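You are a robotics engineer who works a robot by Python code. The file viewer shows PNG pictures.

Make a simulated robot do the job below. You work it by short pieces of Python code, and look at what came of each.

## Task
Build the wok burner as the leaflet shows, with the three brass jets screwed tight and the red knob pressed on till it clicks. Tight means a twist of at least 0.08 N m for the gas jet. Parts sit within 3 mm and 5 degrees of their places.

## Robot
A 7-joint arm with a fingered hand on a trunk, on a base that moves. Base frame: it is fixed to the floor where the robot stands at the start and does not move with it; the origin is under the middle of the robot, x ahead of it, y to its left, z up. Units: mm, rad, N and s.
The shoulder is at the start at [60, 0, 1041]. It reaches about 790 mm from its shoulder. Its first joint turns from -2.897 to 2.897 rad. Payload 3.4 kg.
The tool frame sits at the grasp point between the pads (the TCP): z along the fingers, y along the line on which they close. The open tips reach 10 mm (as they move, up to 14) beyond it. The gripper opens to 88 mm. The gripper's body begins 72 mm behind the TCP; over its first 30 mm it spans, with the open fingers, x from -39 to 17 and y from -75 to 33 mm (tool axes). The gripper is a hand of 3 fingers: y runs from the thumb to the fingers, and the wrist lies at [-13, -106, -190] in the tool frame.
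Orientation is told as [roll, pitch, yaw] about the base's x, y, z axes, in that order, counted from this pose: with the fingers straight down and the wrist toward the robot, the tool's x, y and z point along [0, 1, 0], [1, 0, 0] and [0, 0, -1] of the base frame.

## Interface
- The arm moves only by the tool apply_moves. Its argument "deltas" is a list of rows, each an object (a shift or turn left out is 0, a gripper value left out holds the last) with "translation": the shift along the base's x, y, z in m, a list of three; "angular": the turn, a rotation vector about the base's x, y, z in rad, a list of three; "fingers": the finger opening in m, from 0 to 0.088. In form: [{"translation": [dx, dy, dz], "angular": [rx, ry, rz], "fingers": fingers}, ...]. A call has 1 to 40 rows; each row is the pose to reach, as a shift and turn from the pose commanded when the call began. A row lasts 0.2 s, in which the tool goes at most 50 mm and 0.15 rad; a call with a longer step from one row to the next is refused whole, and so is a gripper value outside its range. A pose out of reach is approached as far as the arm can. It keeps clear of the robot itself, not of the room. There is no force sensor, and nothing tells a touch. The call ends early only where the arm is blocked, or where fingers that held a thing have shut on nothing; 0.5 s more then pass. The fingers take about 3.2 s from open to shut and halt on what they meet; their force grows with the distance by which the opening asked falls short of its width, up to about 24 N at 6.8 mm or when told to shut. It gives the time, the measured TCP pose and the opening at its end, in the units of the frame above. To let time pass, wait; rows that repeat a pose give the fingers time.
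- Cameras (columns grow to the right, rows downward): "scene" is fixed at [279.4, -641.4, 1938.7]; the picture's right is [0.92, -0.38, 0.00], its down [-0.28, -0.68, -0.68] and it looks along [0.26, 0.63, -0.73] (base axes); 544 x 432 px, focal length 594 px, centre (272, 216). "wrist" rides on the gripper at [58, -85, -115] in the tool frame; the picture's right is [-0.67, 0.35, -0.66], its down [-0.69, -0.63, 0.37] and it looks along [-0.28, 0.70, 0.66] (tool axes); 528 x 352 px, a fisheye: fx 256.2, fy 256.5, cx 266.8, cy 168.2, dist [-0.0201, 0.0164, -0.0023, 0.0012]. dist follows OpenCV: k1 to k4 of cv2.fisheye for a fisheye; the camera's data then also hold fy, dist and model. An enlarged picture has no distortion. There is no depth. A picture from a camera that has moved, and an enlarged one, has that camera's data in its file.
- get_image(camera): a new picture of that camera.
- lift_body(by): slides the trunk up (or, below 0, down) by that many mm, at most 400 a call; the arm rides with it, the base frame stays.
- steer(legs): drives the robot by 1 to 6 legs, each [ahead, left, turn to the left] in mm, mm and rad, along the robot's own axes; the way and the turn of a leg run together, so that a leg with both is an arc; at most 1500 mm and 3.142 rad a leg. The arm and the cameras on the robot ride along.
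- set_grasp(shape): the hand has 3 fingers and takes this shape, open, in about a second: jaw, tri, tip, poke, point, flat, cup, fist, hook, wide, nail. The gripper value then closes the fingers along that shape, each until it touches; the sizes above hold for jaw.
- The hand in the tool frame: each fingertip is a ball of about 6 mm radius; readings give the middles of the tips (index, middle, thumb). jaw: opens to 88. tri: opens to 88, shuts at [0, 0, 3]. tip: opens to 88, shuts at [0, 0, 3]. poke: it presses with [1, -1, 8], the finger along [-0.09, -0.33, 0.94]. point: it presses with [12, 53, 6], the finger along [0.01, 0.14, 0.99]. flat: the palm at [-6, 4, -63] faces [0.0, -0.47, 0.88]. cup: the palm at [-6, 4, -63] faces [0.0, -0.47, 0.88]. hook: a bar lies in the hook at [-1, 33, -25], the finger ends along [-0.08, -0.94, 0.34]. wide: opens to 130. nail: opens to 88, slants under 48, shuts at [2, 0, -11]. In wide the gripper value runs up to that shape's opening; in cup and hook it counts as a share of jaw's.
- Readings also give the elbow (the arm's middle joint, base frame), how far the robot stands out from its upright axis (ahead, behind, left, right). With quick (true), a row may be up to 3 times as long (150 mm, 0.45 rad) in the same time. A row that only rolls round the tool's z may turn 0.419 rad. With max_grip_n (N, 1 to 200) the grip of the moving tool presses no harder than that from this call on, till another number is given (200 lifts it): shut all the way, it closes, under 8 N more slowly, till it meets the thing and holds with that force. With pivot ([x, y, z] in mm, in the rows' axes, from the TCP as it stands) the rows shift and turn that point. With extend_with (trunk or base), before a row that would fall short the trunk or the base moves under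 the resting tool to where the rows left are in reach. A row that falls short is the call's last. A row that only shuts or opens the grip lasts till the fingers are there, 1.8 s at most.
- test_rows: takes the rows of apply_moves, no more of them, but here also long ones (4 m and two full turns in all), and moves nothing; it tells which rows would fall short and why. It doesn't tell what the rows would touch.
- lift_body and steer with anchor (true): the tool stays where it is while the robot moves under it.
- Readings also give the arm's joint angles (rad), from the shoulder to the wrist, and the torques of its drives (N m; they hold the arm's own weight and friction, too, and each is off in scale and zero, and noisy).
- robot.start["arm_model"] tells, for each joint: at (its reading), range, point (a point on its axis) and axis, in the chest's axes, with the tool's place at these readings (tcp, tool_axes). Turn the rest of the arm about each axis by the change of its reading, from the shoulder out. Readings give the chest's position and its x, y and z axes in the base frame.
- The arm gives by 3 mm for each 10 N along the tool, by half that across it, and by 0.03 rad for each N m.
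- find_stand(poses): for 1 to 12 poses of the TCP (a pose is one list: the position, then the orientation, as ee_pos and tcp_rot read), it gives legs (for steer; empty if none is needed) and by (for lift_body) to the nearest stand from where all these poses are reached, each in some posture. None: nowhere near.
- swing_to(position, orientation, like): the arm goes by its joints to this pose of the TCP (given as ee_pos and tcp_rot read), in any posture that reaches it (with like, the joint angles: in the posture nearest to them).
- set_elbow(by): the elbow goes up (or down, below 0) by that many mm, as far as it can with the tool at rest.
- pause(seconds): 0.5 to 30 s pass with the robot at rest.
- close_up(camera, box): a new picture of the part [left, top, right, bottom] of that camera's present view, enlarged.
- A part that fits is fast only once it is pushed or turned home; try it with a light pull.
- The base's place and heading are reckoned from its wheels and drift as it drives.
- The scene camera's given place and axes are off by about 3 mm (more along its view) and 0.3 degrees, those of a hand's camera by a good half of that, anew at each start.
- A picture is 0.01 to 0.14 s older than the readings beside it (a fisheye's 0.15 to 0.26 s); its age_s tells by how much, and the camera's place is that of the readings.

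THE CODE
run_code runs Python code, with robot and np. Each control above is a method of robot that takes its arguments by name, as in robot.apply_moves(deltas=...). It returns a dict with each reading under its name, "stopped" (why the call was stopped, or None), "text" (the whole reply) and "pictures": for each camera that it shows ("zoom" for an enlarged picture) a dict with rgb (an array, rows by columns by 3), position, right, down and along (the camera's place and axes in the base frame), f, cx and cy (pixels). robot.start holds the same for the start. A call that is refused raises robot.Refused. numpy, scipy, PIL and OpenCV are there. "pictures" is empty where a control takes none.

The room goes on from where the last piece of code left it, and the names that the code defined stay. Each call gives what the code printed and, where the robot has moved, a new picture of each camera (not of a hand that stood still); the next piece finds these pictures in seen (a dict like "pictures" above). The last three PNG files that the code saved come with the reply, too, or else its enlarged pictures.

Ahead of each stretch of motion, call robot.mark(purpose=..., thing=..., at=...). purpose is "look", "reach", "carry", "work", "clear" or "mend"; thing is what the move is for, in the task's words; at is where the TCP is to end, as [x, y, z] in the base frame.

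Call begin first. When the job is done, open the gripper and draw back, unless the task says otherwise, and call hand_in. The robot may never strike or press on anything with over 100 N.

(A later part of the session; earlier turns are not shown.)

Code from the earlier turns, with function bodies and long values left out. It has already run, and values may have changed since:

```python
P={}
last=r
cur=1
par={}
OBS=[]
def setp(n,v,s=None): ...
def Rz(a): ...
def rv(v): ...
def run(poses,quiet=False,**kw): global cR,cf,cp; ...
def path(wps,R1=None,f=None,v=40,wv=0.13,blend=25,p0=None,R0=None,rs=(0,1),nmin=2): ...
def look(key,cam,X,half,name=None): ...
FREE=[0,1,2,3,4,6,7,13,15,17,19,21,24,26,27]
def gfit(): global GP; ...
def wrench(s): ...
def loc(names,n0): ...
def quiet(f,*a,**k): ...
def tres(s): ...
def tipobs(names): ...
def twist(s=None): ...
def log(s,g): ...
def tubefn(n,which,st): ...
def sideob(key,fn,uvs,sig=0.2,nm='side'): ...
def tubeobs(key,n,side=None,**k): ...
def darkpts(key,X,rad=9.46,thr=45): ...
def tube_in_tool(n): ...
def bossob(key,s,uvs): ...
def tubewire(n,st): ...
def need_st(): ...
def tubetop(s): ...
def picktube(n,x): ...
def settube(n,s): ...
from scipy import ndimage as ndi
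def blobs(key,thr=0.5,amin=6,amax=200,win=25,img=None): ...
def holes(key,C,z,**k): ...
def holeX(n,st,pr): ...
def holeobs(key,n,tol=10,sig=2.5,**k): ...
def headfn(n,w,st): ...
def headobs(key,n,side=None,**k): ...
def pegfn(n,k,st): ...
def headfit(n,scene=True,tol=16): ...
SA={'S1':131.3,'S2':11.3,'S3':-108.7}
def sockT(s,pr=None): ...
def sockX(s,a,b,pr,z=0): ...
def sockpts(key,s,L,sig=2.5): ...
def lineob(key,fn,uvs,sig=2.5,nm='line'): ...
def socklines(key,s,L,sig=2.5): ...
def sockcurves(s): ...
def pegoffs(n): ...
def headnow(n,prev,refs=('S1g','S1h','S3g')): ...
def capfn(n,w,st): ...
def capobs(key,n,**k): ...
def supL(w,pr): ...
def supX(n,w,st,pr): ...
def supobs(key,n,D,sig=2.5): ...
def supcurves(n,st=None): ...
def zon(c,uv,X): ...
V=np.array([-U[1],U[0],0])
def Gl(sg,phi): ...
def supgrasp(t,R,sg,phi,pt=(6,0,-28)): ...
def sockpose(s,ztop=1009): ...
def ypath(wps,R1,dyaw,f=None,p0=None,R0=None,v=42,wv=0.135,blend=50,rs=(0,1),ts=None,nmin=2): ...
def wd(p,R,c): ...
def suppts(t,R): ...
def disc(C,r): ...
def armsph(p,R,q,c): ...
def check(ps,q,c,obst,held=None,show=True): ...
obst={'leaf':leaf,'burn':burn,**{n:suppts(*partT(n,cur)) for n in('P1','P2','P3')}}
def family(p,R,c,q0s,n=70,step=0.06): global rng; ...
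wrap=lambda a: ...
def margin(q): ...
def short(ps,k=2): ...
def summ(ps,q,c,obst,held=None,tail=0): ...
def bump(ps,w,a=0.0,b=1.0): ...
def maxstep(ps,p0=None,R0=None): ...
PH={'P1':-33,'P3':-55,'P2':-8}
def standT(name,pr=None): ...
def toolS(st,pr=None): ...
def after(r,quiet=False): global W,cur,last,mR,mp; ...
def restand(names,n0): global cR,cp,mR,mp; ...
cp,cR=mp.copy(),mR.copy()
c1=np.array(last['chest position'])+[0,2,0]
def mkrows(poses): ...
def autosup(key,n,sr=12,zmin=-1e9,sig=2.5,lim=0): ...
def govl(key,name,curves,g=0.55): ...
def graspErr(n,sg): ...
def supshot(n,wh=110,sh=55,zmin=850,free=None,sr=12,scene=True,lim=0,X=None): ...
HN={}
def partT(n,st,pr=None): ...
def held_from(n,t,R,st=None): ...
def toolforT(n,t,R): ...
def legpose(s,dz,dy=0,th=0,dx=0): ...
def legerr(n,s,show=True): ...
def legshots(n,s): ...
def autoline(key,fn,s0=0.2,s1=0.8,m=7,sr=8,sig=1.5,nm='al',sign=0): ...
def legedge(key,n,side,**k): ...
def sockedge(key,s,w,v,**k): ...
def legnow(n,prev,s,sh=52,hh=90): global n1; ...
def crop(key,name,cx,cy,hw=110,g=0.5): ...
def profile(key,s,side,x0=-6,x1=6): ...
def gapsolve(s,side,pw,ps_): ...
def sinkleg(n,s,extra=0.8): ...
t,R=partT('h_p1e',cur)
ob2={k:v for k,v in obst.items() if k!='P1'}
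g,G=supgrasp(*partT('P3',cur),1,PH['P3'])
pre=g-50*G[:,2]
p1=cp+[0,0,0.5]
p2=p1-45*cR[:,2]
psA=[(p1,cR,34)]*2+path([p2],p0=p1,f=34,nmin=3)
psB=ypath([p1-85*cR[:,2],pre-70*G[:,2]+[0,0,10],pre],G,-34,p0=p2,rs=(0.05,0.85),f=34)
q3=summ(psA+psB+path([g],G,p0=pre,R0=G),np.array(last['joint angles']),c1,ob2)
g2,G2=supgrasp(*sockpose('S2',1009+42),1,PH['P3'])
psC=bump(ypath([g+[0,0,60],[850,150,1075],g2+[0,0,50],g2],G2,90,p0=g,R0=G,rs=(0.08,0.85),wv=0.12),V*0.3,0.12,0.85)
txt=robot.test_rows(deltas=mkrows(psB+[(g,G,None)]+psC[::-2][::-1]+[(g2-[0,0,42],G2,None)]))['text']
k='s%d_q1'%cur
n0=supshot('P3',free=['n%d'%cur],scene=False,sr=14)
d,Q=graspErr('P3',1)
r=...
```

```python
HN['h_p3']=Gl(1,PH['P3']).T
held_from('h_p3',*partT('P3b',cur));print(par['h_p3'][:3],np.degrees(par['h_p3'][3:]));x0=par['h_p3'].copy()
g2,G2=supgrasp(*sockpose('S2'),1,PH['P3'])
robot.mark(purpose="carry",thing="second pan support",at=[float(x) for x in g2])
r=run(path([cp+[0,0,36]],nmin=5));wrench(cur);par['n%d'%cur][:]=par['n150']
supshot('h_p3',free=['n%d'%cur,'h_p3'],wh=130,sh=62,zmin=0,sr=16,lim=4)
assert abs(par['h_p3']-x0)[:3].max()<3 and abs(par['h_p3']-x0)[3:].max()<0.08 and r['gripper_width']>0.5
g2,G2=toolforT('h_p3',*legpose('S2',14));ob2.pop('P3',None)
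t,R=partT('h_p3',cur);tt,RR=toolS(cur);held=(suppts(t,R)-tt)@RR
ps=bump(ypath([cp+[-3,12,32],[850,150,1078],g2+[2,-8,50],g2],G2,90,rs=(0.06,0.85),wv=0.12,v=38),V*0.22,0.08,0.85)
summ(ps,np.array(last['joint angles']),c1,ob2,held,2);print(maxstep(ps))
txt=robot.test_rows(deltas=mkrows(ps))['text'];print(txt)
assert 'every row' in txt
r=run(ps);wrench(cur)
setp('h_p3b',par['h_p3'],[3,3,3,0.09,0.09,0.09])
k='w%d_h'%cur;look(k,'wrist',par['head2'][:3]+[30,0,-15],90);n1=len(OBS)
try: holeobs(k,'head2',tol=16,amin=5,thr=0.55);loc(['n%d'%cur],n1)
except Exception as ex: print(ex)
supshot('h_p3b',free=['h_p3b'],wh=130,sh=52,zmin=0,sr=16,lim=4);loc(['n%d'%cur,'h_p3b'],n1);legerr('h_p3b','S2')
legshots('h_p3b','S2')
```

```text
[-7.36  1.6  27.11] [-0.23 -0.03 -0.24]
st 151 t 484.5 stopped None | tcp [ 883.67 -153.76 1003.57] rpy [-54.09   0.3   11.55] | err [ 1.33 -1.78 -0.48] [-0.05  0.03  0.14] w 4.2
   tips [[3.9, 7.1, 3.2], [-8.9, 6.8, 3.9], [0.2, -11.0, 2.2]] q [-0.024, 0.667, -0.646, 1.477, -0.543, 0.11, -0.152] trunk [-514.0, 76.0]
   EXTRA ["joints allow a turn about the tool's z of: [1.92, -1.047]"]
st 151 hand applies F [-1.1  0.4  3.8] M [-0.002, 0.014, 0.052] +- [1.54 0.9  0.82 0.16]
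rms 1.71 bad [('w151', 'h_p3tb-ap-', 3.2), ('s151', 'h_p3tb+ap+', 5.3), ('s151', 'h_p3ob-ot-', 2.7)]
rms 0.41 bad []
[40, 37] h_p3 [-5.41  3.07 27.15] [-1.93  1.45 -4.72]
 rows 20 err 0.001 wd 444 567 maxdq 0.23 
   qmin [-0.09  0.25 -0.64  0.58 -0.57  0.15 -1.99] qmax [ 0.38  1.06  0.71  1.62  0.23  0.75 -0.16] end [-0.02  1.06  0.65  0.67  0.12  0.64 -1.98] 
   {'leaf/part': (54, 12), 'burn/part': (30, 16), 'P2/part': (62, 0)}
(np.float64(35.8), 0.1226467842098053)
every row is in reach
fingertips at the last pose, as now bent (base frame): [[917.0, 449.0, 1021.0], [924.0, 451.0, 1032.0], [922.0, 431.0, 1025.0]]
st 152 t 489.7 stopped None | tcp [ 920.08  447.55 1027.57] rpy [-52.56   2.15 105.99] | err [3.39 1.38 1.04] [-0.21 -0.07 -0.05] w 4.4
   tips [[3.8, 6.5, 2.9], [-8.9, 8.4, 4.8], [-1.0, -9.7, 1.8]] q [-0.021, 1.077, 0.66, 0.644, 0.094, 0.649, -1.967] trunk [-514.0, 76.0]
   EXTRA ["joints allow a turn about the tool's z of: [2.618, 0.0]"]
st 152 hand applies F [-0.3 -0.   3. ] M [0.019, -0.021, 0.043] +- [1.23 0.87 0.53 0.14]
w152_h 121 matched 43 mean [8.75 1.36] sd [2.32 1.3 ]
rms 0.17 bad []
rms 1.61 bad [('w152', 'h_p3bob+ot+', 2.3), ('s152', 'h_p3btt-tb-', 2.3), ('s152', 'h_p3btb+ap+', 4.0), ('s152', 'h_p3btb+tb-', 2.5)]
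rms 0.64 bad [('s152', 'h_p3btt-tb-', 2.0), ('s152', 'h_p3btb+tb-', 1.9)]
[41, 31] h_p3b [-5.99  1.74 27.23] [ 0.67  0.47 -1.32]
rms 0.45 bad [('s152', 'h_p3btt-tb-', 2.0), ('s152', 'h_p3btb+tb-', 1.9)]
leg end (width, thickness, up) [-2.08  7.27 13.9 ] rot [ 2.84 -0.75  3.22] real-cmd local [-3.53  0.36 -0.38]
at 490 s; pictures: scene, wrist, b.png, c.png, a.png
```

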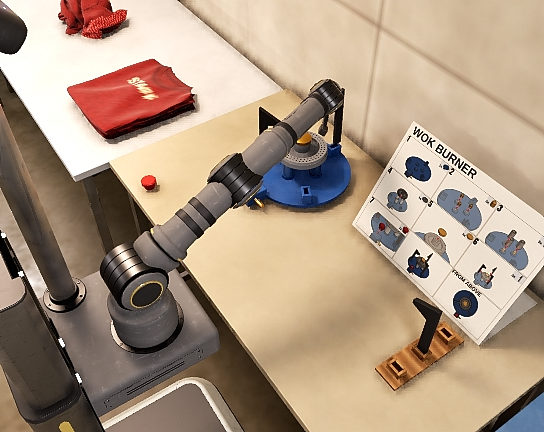

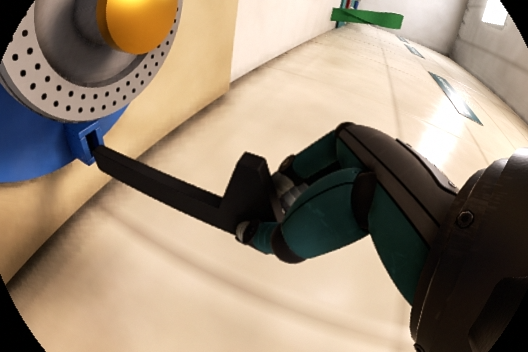

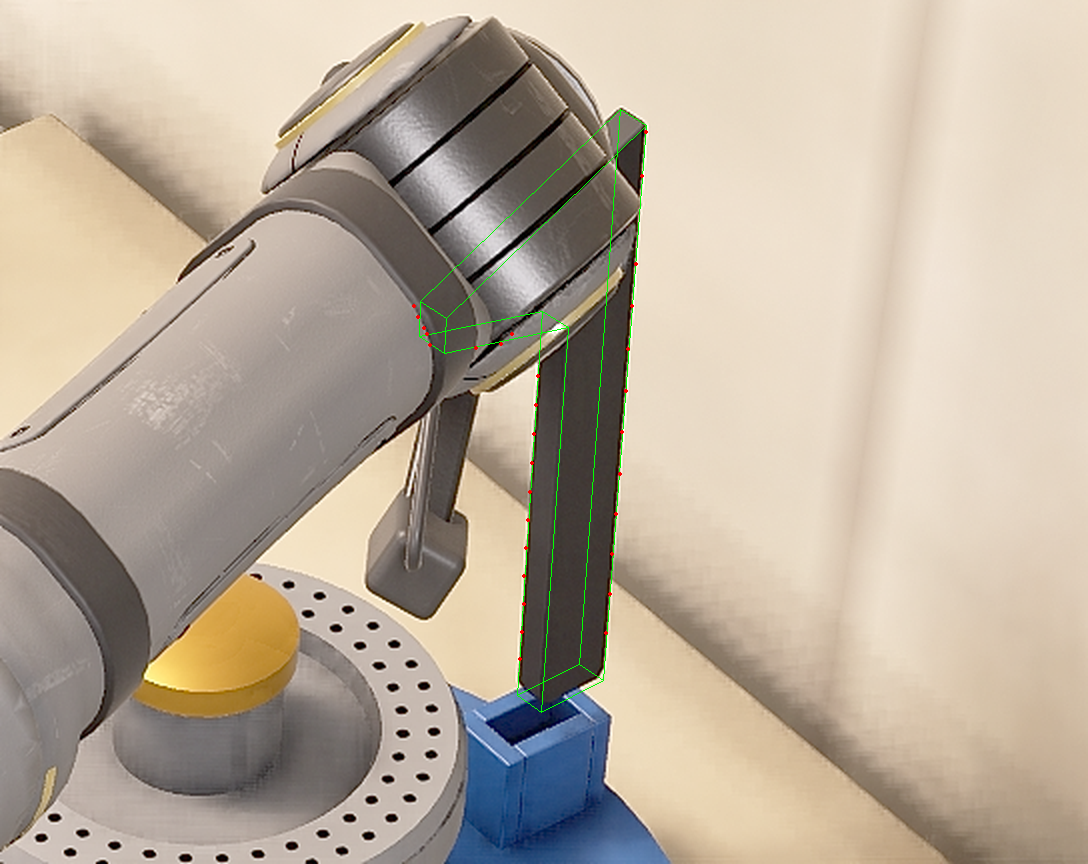

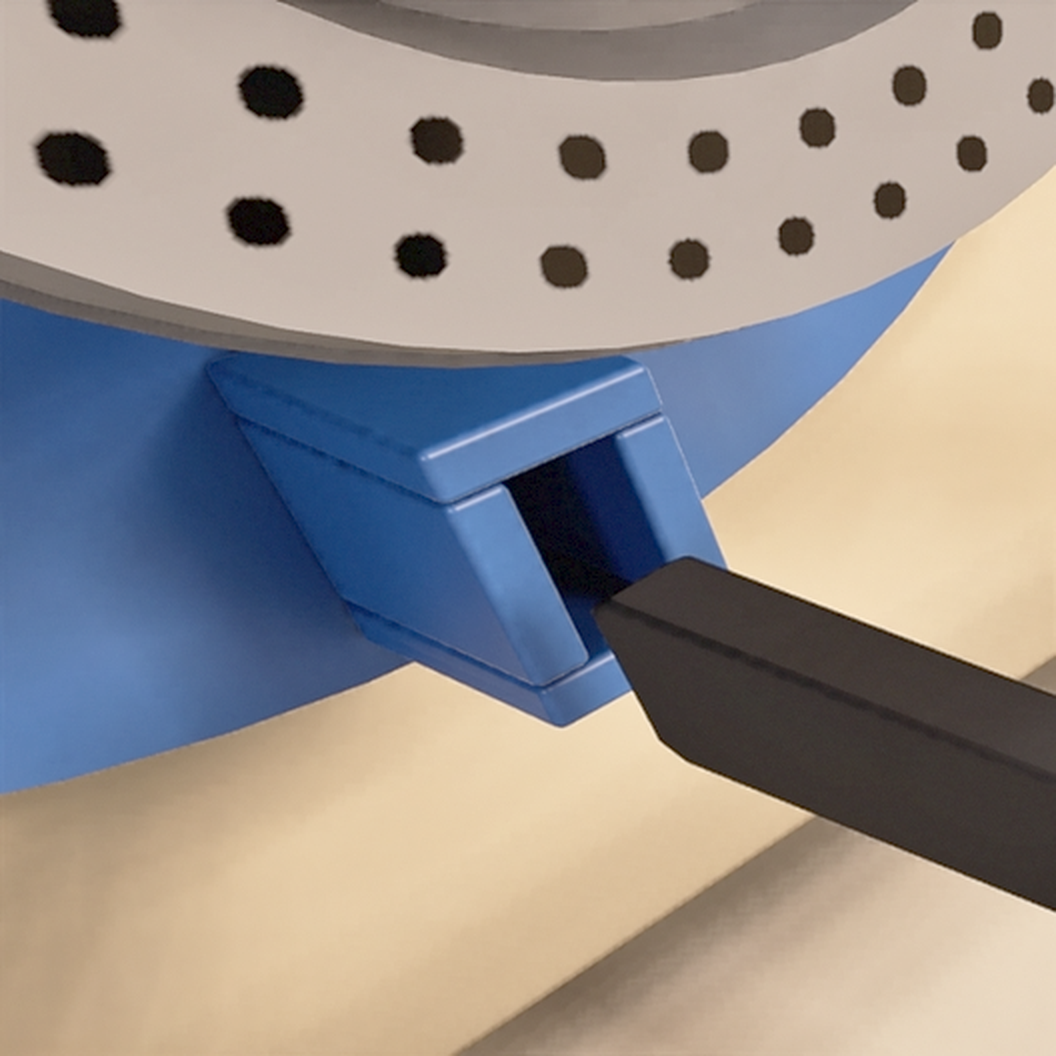

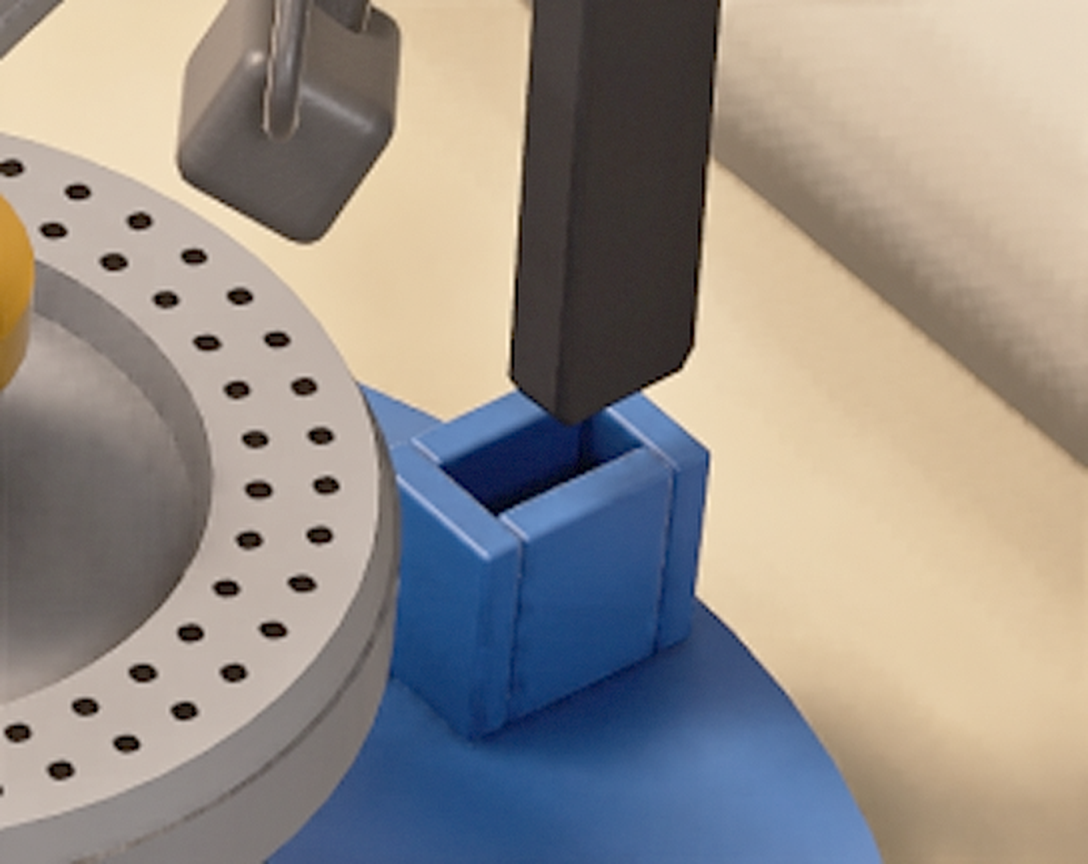

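```python
def dropscene():
    OBS[n1:]=[o for o in OBS[n1:] if not(o[0][0]=='s' and ('tt' in o[1][-6:] or 'tb' in o[1][-6:]))]
def chamob(key,n,w,uvs,sig=1.5):
    st=P[key]['st']
    lineob(key,lambda pr:[supX(n,w+s,st,pr)+partT(n,st,pr)[1][:,2]*2.0 for s in '+-'],uvs,sig,'cham')
dropscene()
supobs('w152_l','h_p3b',{'bot+':[(603,635),(614,655),(625,675),(640,703),(655,730)]},1.0);chamob('w152_l','h_p3b','ib',[(612,596),(645,578),(675,562)])
supobs('s152_l','h_p3b',{'bot+':[(590,418),(610,407.5),(630,397),(650,386.5),(670,376)]},1.0);chamob('s152_l','h_p3b','ib',[(520,387),(555,416)])
socklines('w152_l','S2',{('b',-1):[(520,512),(550,575),(580,640)],('a',-1):[(478,493),(642,420)],('a',1):[(568,675)],('b',2):[(680,455),(715,540)]})
print(autosup('w152_l','h_p3b',10,lim=4),autosup('s152_l','h_p3b',8,lim=4))
loc(['n152','h_p3b'],n1);legerr('h_p3b','S2');print(par['h_p3b'][:3],np.degrees(par['h_p3b'][3:]))
govl('w152_l','c.png',supcurves('h_p3b')+sockcurves('S2'),0.6);govl('s152_l','a.png',supcurves('h_p3b')+sockcurves('S2'),0.6)
```

```text
8 9
rms 0.59 bad [('w152_l', 'cham', 2.1), ('w152_l', 'S2a-1', 2.7)]
leg end (width, thickness, up) [-4.29  5.22 13.21] rot [ 2.45 -0.14  2.59] real-cmd local [-3.59 -0.03 -1.  ]
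[-6.5   1.33 27.3 ] [ 0.26  1.23 -2.09]
at 490 s; pictures: c.png, a.png
```

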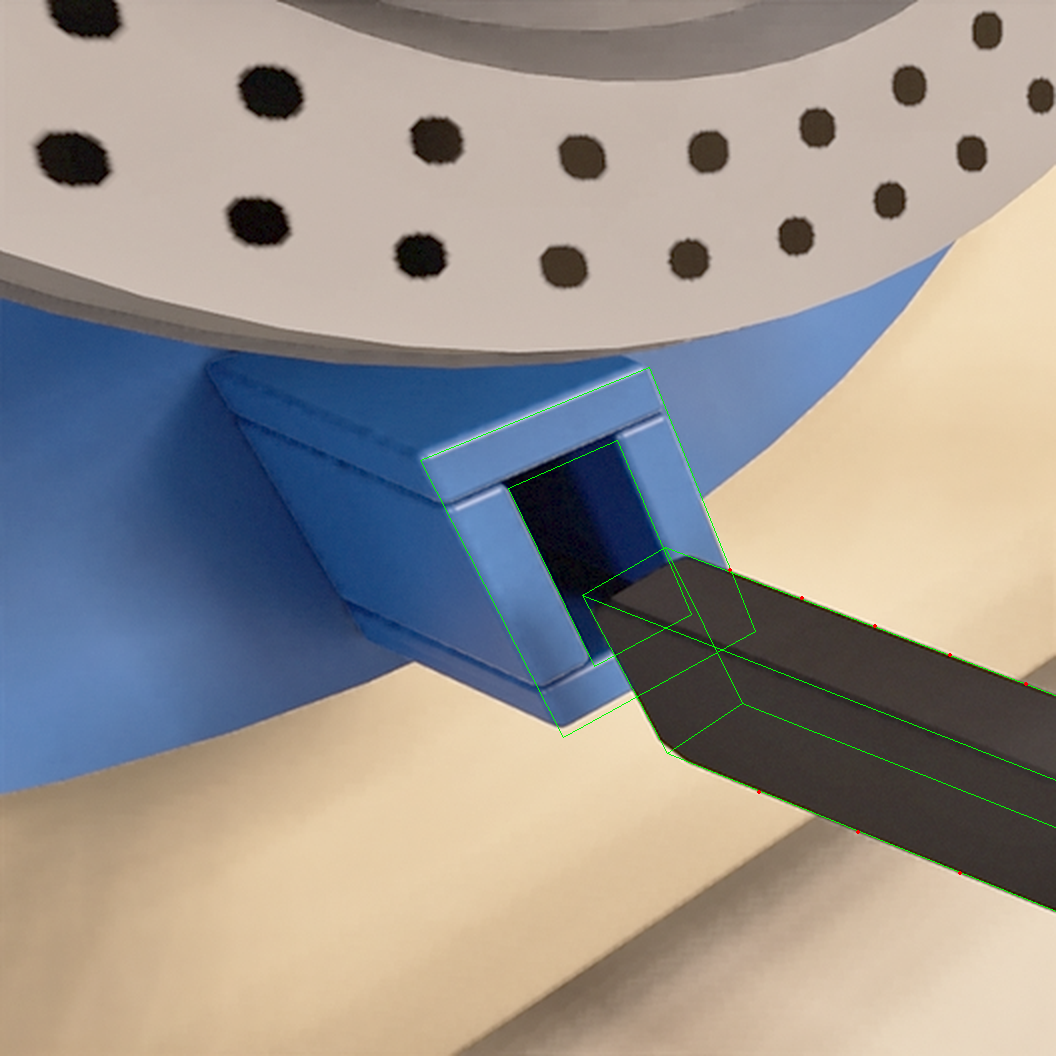

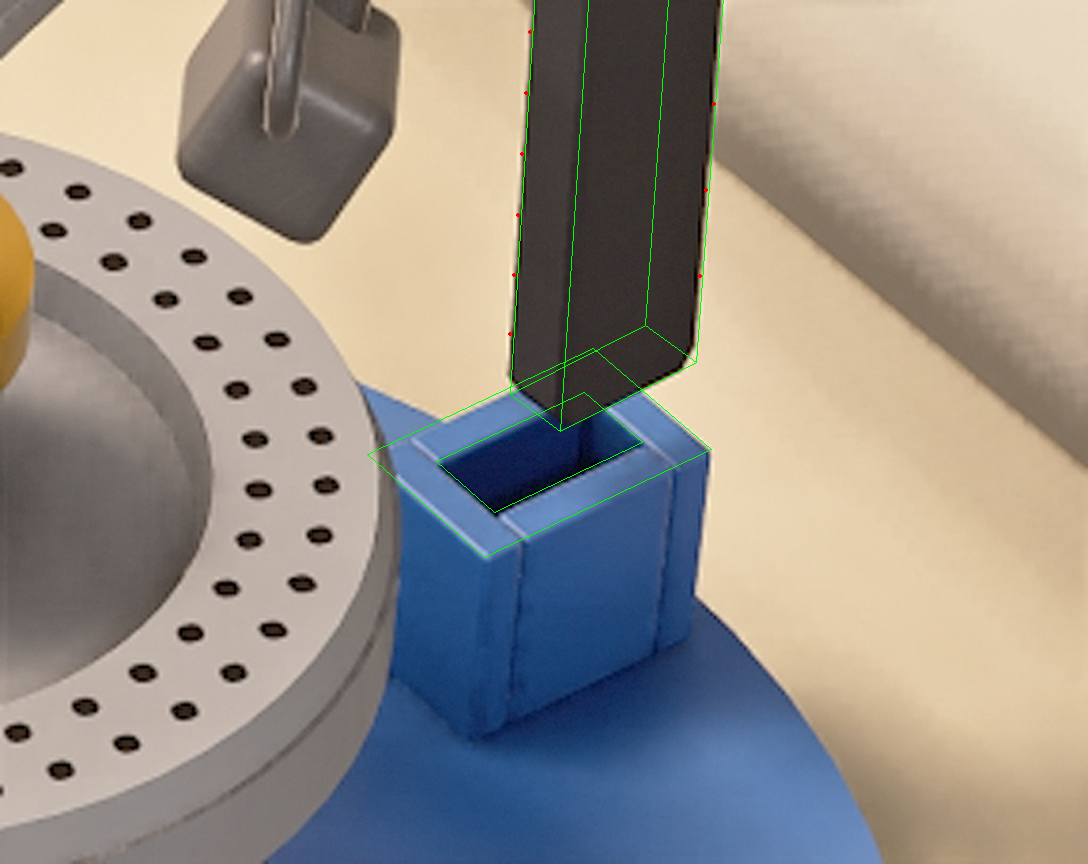

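```python
def legmove(n,s,tgt,fix=(0.8,0.8,1.0),e=None,nmin=5):
    e0,w=legerr(n,s,False);e=e0 if e is None else np.array(e);t0,R0=sockT(s);R0=R0@Rz(np.pi);Q=rv(-R0@(np.radians(w)*fix));tt,_=toolS(cur)
    g=cp+(t0+R0@np.array(tgt,float)+Q@(tt-(t0+R0@e)))-tt
    return run(path([cp+(g-cp)*[1,1,0.4],g],Q@cR,nmin=nmin,blend=3,rs=(0,0.55)))
legmove('h_p3b','S2',[0,0,3.0])
def legnow(n,prev,s,sh=52,hh=90,wh=130,hx=(0,0,0),drop=False):
    global n1
    setp(n,par[prev],[0.7,0.7,0.5,0.03,0.03,0.03]);n1=len(OBS);par['n%d'%cur][:]=par['n%d'%(cur-1)]
    k='w%d_h'%cur;look(k,'wrist',par['head2'][:3]+[0,0,-15]+np.array(hx),hh);quiet(holeobs,k,'head2',tol=16,amin=5,thr=0.55);quiet(loc,['n%d'%cur],n1)
    legerr(n,s)
    quiet(supshot,n,free=[n],wh=wh,sh=sh,zmin=874,sr=12,lim=4);legshots(n,s)
    for k in('w%d_l'%cur,'s%d_l'%cur): autosup(k,n,12,zmin=874,lim=4)
    if drop: dropscene()
    loc(['n%d'%cur,n],n1);return legerr(n,s)
legnow('h_p3c','h_p3b','S2',hx=(30,0,0),drop=True)
```

```text
st 153 t 491.1 stopped None | tcp [ 912.53  447.92 1015.37] rpy [-52.83   0.04 103.43] | err [ 0.26  1.9  -1.1 ] [-0.05 -0.06 -0.02] w 4.5
   tips [[3.8, 6.5, 2.9], [-8.9, 8.4, 4.8], [0.5, -10.8, 2.6]] q [0.04, 1.019, 0.688, 0.833, 0.126, 0.503, -1.962] trunk [-514.0, 76.0]
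   EXTRA ["joints allow a turn about the tool's z of: [2.618, -0.175]"]
leg end (width, thickness, up) [1.85 0.57 4.53] rot [ 0.35  0.12 -0.05] real-cmd local [-1.36  0.87  0.52]
rms 0.49 bad []
leg end (width, thickness, up) [4.35 3.81 4.59] rot [ 1.42 -0.63 -0.05] real-cmd local [-1.35  0.85  0.51]
at 491 s; pictures: scene, wrist, b.png, c.png, a.png
```

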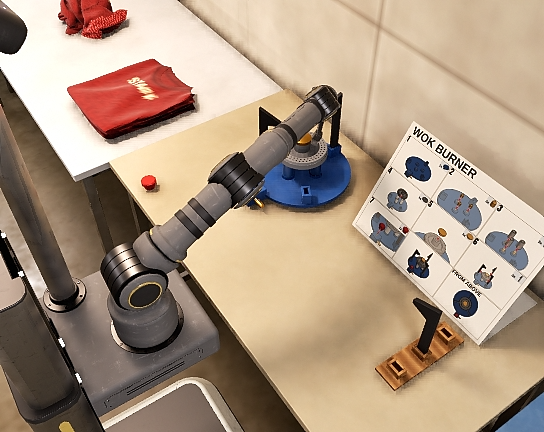

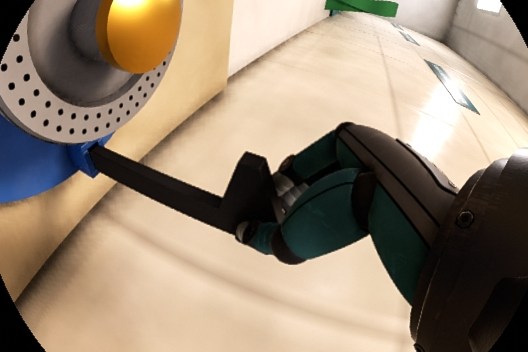

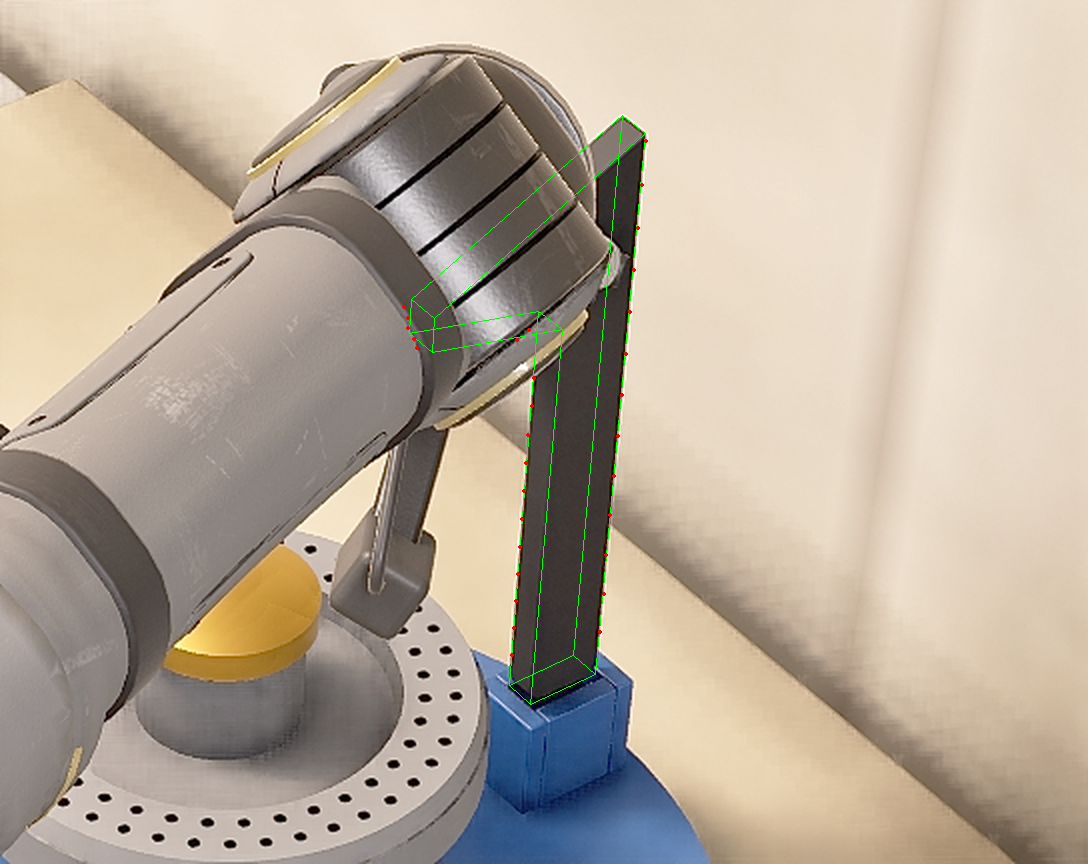

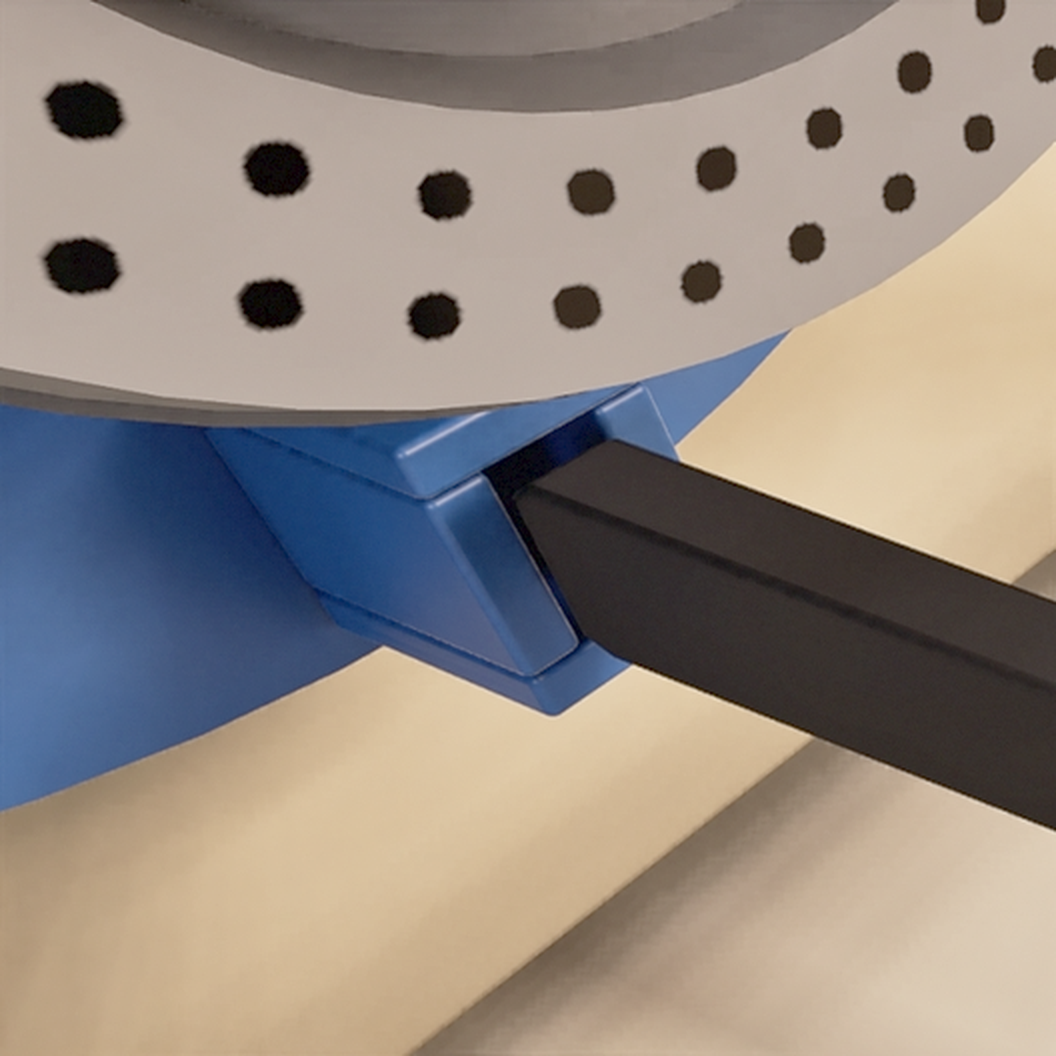

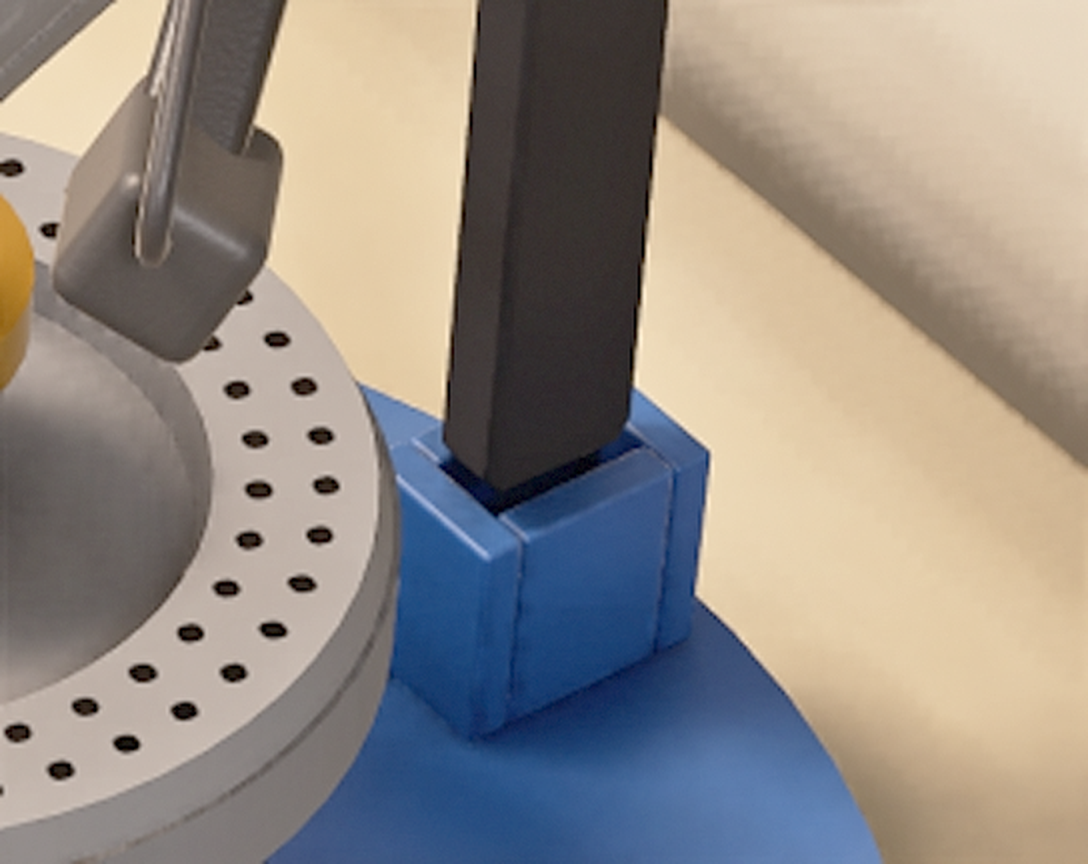

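```python
def edges(key,s,side,x0=-5,x1=5):
    ys,A,sl=profile(key,s,side,x0,x1);print(key,'slope',round(sl,2))
    for ch in(0,2):
        gd=np.gradient(ndi.gaussian_filter1d(A[:,ch],1.5));ii=[i for i in range(1,len(ys)-1) if abs(gd[i])>abs(gd[i-1]) and abs(gd[i])>=abs(gd[i+1]) and abs(gd[i])>1]
        print('   ',ch,[(round(ys[i],1).item(),round(gd[i],1).item()) for i in ii])
edges('w153_l','S2',1,-6,3);edges('s153_l','S2',1,-4,4)
crop('w153_l','c.png',570,540,130);crop('s153_l','a.png',540,465,130)
```

```text
w153_l slope -0.49
    0 [(6.5, 4.3), (6.1, -11.6), (5.3, 5.4)]
    2 [(6.7, -3.1), (6.1, -11.8), (5.3, 1.4)]
s153_l slope -0.87
    0 [(7.1, 1.6), (6.2, -5.3), (3.4, 3.0)]
    2 [(6.2, -8.3), (3.4, 1.5)]
at 491 s; pictures: c.png, a.png
```

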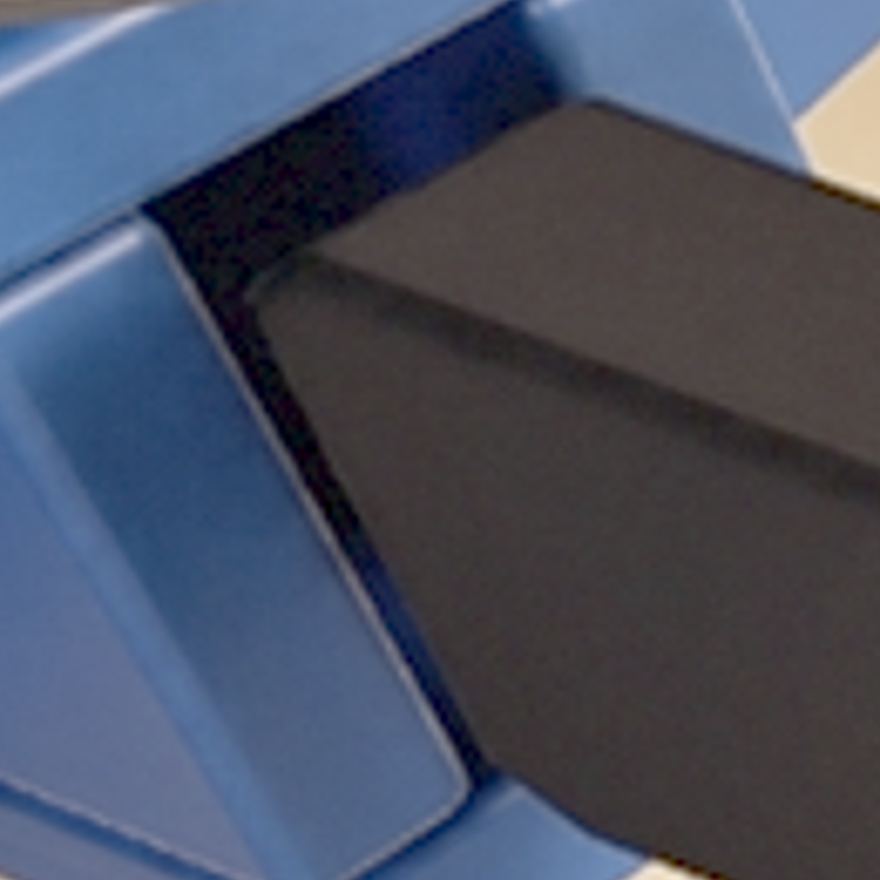

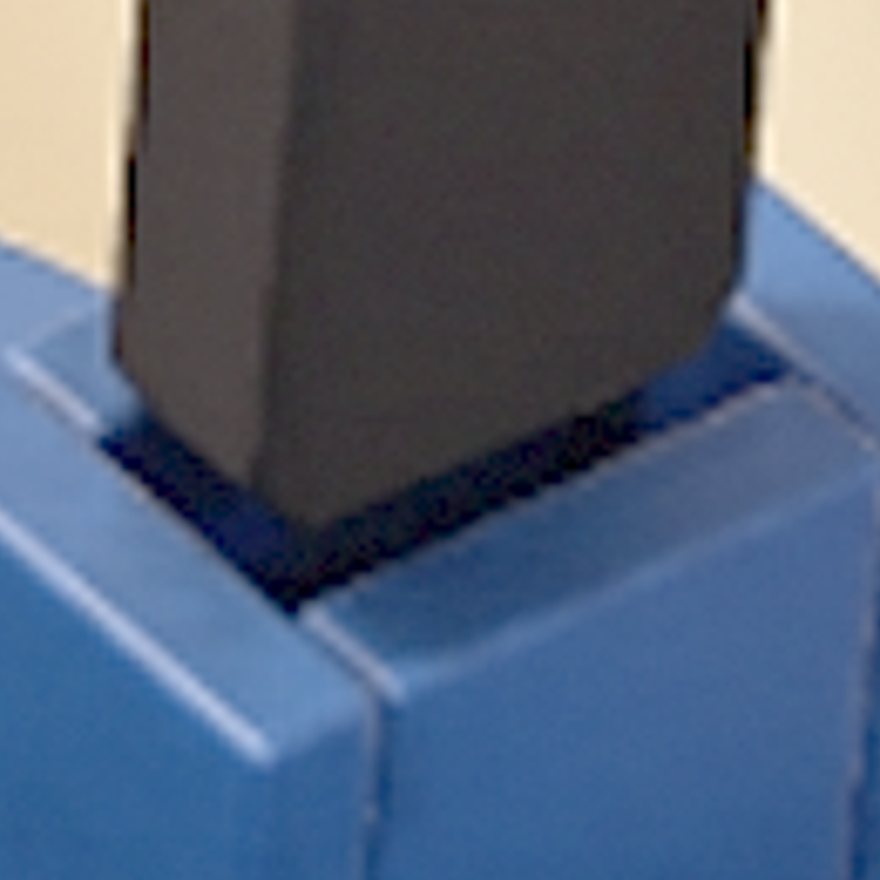

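```python
supobs('w153_l','h_p3c',{'bot+':[(525.7,523.8),(548,568),(570,612.4)]},0.7);chamob('w153_l','h_p3c','ib',[(543.4,474.4),(599.5,444)])
supobs('s153_l','h_p3c',{'bot+':[(516.4,487.2),(558,468),(599,448.8)]},0.7);chamob('s153_l','h_p3c','ib',[(454.3,454.7),(481,477.4)])
loc(['n153','h_p3c'],n1);e,w=legerr('h_p3c','S2')
R0=sockT('S2')[1]@Rz(np.pi)
d=R0@np.array([-e[0]*0.8,-2.05,-3.2])
r=run(path([cp+d*[1,1,0.4],cp+d],nmin=3,blend=1))
legnow('h_p3d','h_p3c','S2',hx=(30,0,0),drop=True)
edges('w%d_l'%cur,'S2',1,-6,3);edges('s%d_l'%cur,'S2',1,-4,4)
crop('w%d_l'%cur,'c.png',560,540,130);crop('s%d_l'%cur,'a.png',540,465,130)
```

```text
rms 0.62 bad []
leg end (width, thickness, up) [3.08 2.71 4.25] rot [ 1.25 -0.33 -0.83] real-cmd local [-1.37  0.58  0.2 ]
st 154 t 492.1 stopped None | tcp [ 914.88  448.76 1011.23] rpy [-52.84   0.1  103.52] | err [ 0.6   0.24 -2.04] [-0.1  -0.09  0.06] w 4.5
   tips [[3.8, 6.5, 2.9], [-8.9, 8.4, 4.8], [0.5, -10.8, 2.6]] q [0.031, 1.033, 0.686, 0.815, 0.122, 0.504, -1.963] trunk [-514.0, 76.0]
   EXTRA ["joints allow a turn about the tool's z of: [2.618, -0.175]"]
leg end (width, thickness, up) [2.07 0.67 0.94] rot [ 1.19 -0.34 -0.71] real-cmd local [0.06 0.74 0.11]
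rms 0.29 bad []
leg end (width, thickness, up) [-0.91 -1.82  1.23] rot [ 0.33  0.51 -1.24] real-cmd local [0.08 0.82 0.21]
w154_l slope -0.48
    0 [(6.6, -2.5), (6.3, 1.5), (5.9, -6.8), (4.3, 5.0)]
    2 [(6.6, -5.5), (6.0, -8.7), (4.2, 3.3)]
s154_l slope -0.87
    0 [(6.4, -2.5), (4.9, 3.2)]
    2 [(6.3, -6.4), (4.9, 3.0)]
at 492 s; pictures: scene, wrist, b.png, c.png, a.png
```

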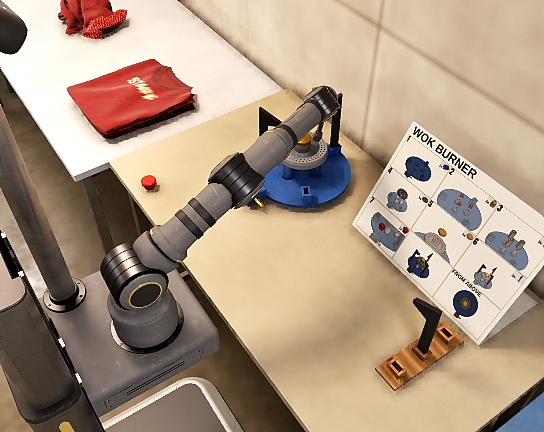

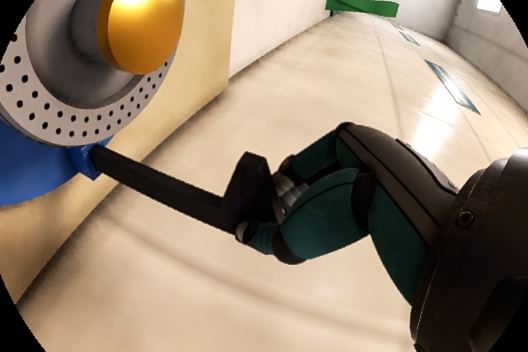

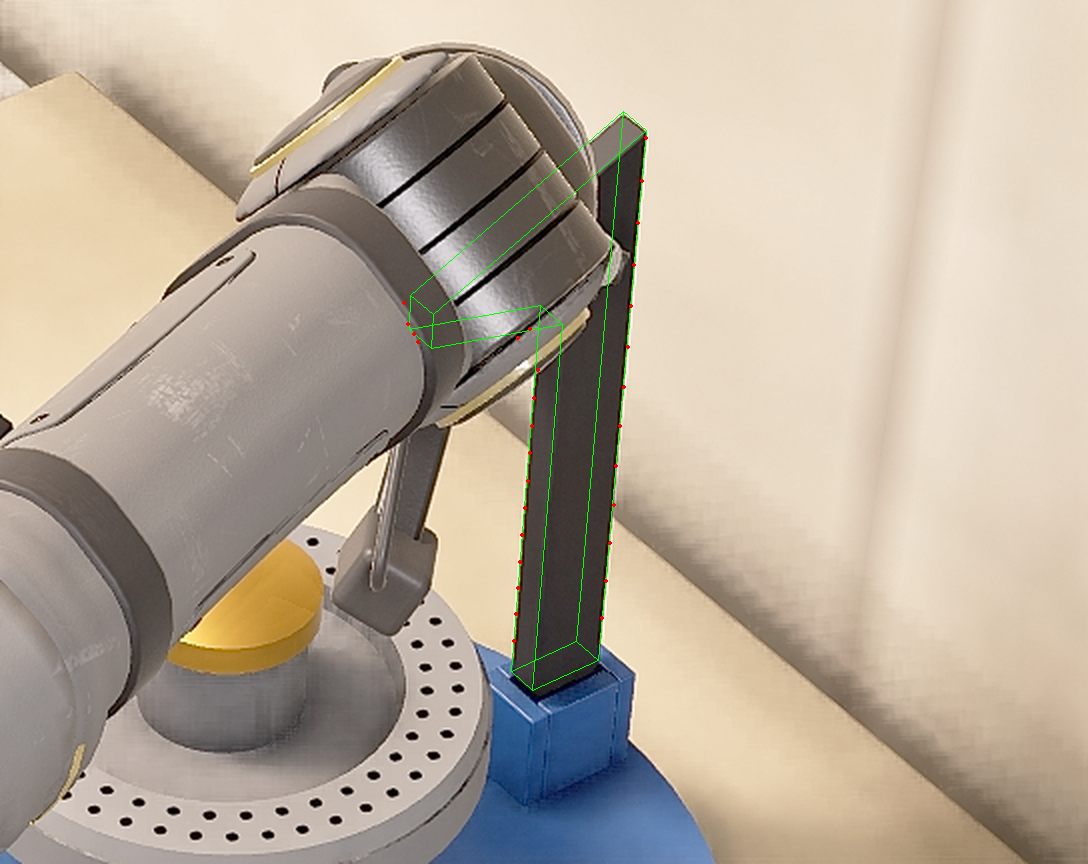

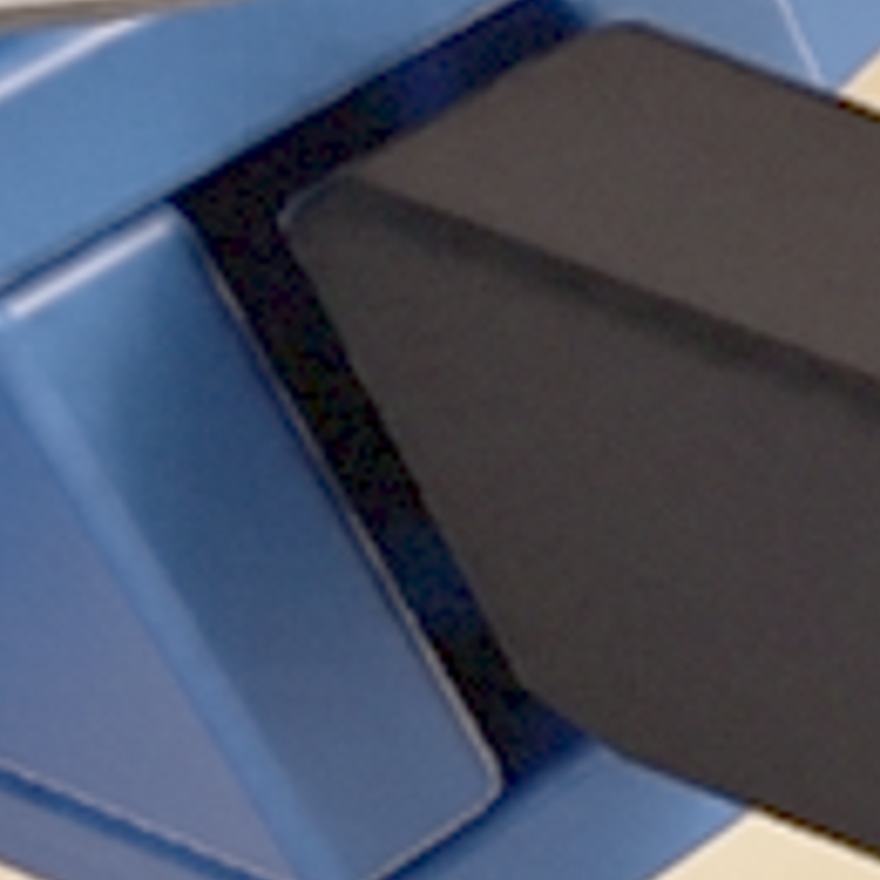

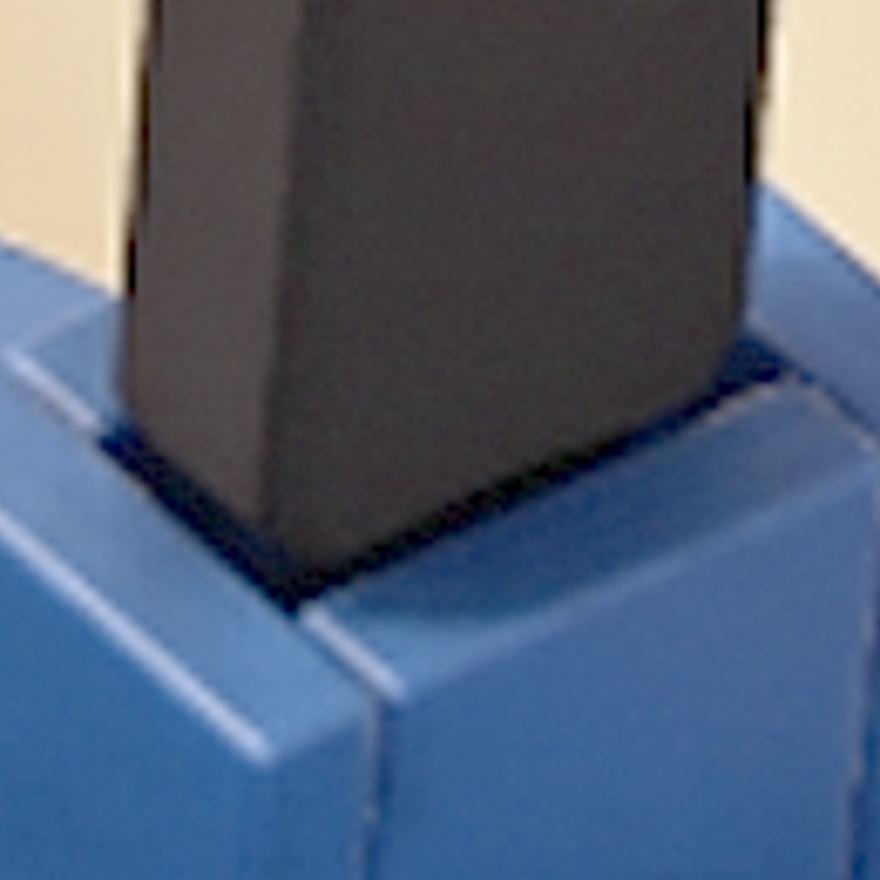

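```python
r=run([(cp+R0@[-0.2,0.15,-1.2],cR,None),(cp+R0@[-0.4,0.2,-3.2],cR,None),(cp+R0@[-0.4,0.2,-5.5],cR,None)]);wrench(cur)
legnow('h_p3e','h_p3c','S2',hx=(30,0,0),drop=True);print(par['h_p3c'][:3],par['h_p3e'][:3])
crop('w%d_l'%cur,'c.png',560,540,130);crop('s%d_l'%cur,'a.png',540,465,130)
```

```text
st 155 t 493.0 stopped None | tcp [ 915.39  449.61 1006.81] rpy [-52.89   0.05 103.36] | err [ 0.68  1.21 -0.97] [-0.04 -0.12 -0.09] w 4.6
   tips [[3.8, 6.5, 2.9], [-8.7, 6.5, 2.8], [0.5, -10.8, 2.6]] q [0.035, 1.04, 0.689, 0.82, 0.122, 0.494, -1.97] trunk [-514.0, 76.0]
   EXTRA ["joints allow a turn about the tool's z of: [2.618, -0.175]"]
st 155 hand applies F [-0.4  0.   2.9] M [0.01, -0.032, 0.014] +- [1.33 0.95 0.58 0.15]
leg end (width, thickness, up) [ 0.99  0.83 -3.59] rot [ 1.2  -0.28 -0.82] real-cmd local [-0.48  0.66  1.07]
rms 0.18 bad []
leg end (width, thickness, up) [ 0.62  0.4  -3.74] rot [ 0.97 -0.18 -0.68] real-cmd local [-0.51  0.69  1.06]
[-6.58  1.15 27.3 ] [-6.58  1.36 27.17]
at 493 s; pictures: scene, wrist, b.png, c.png, a.png
```

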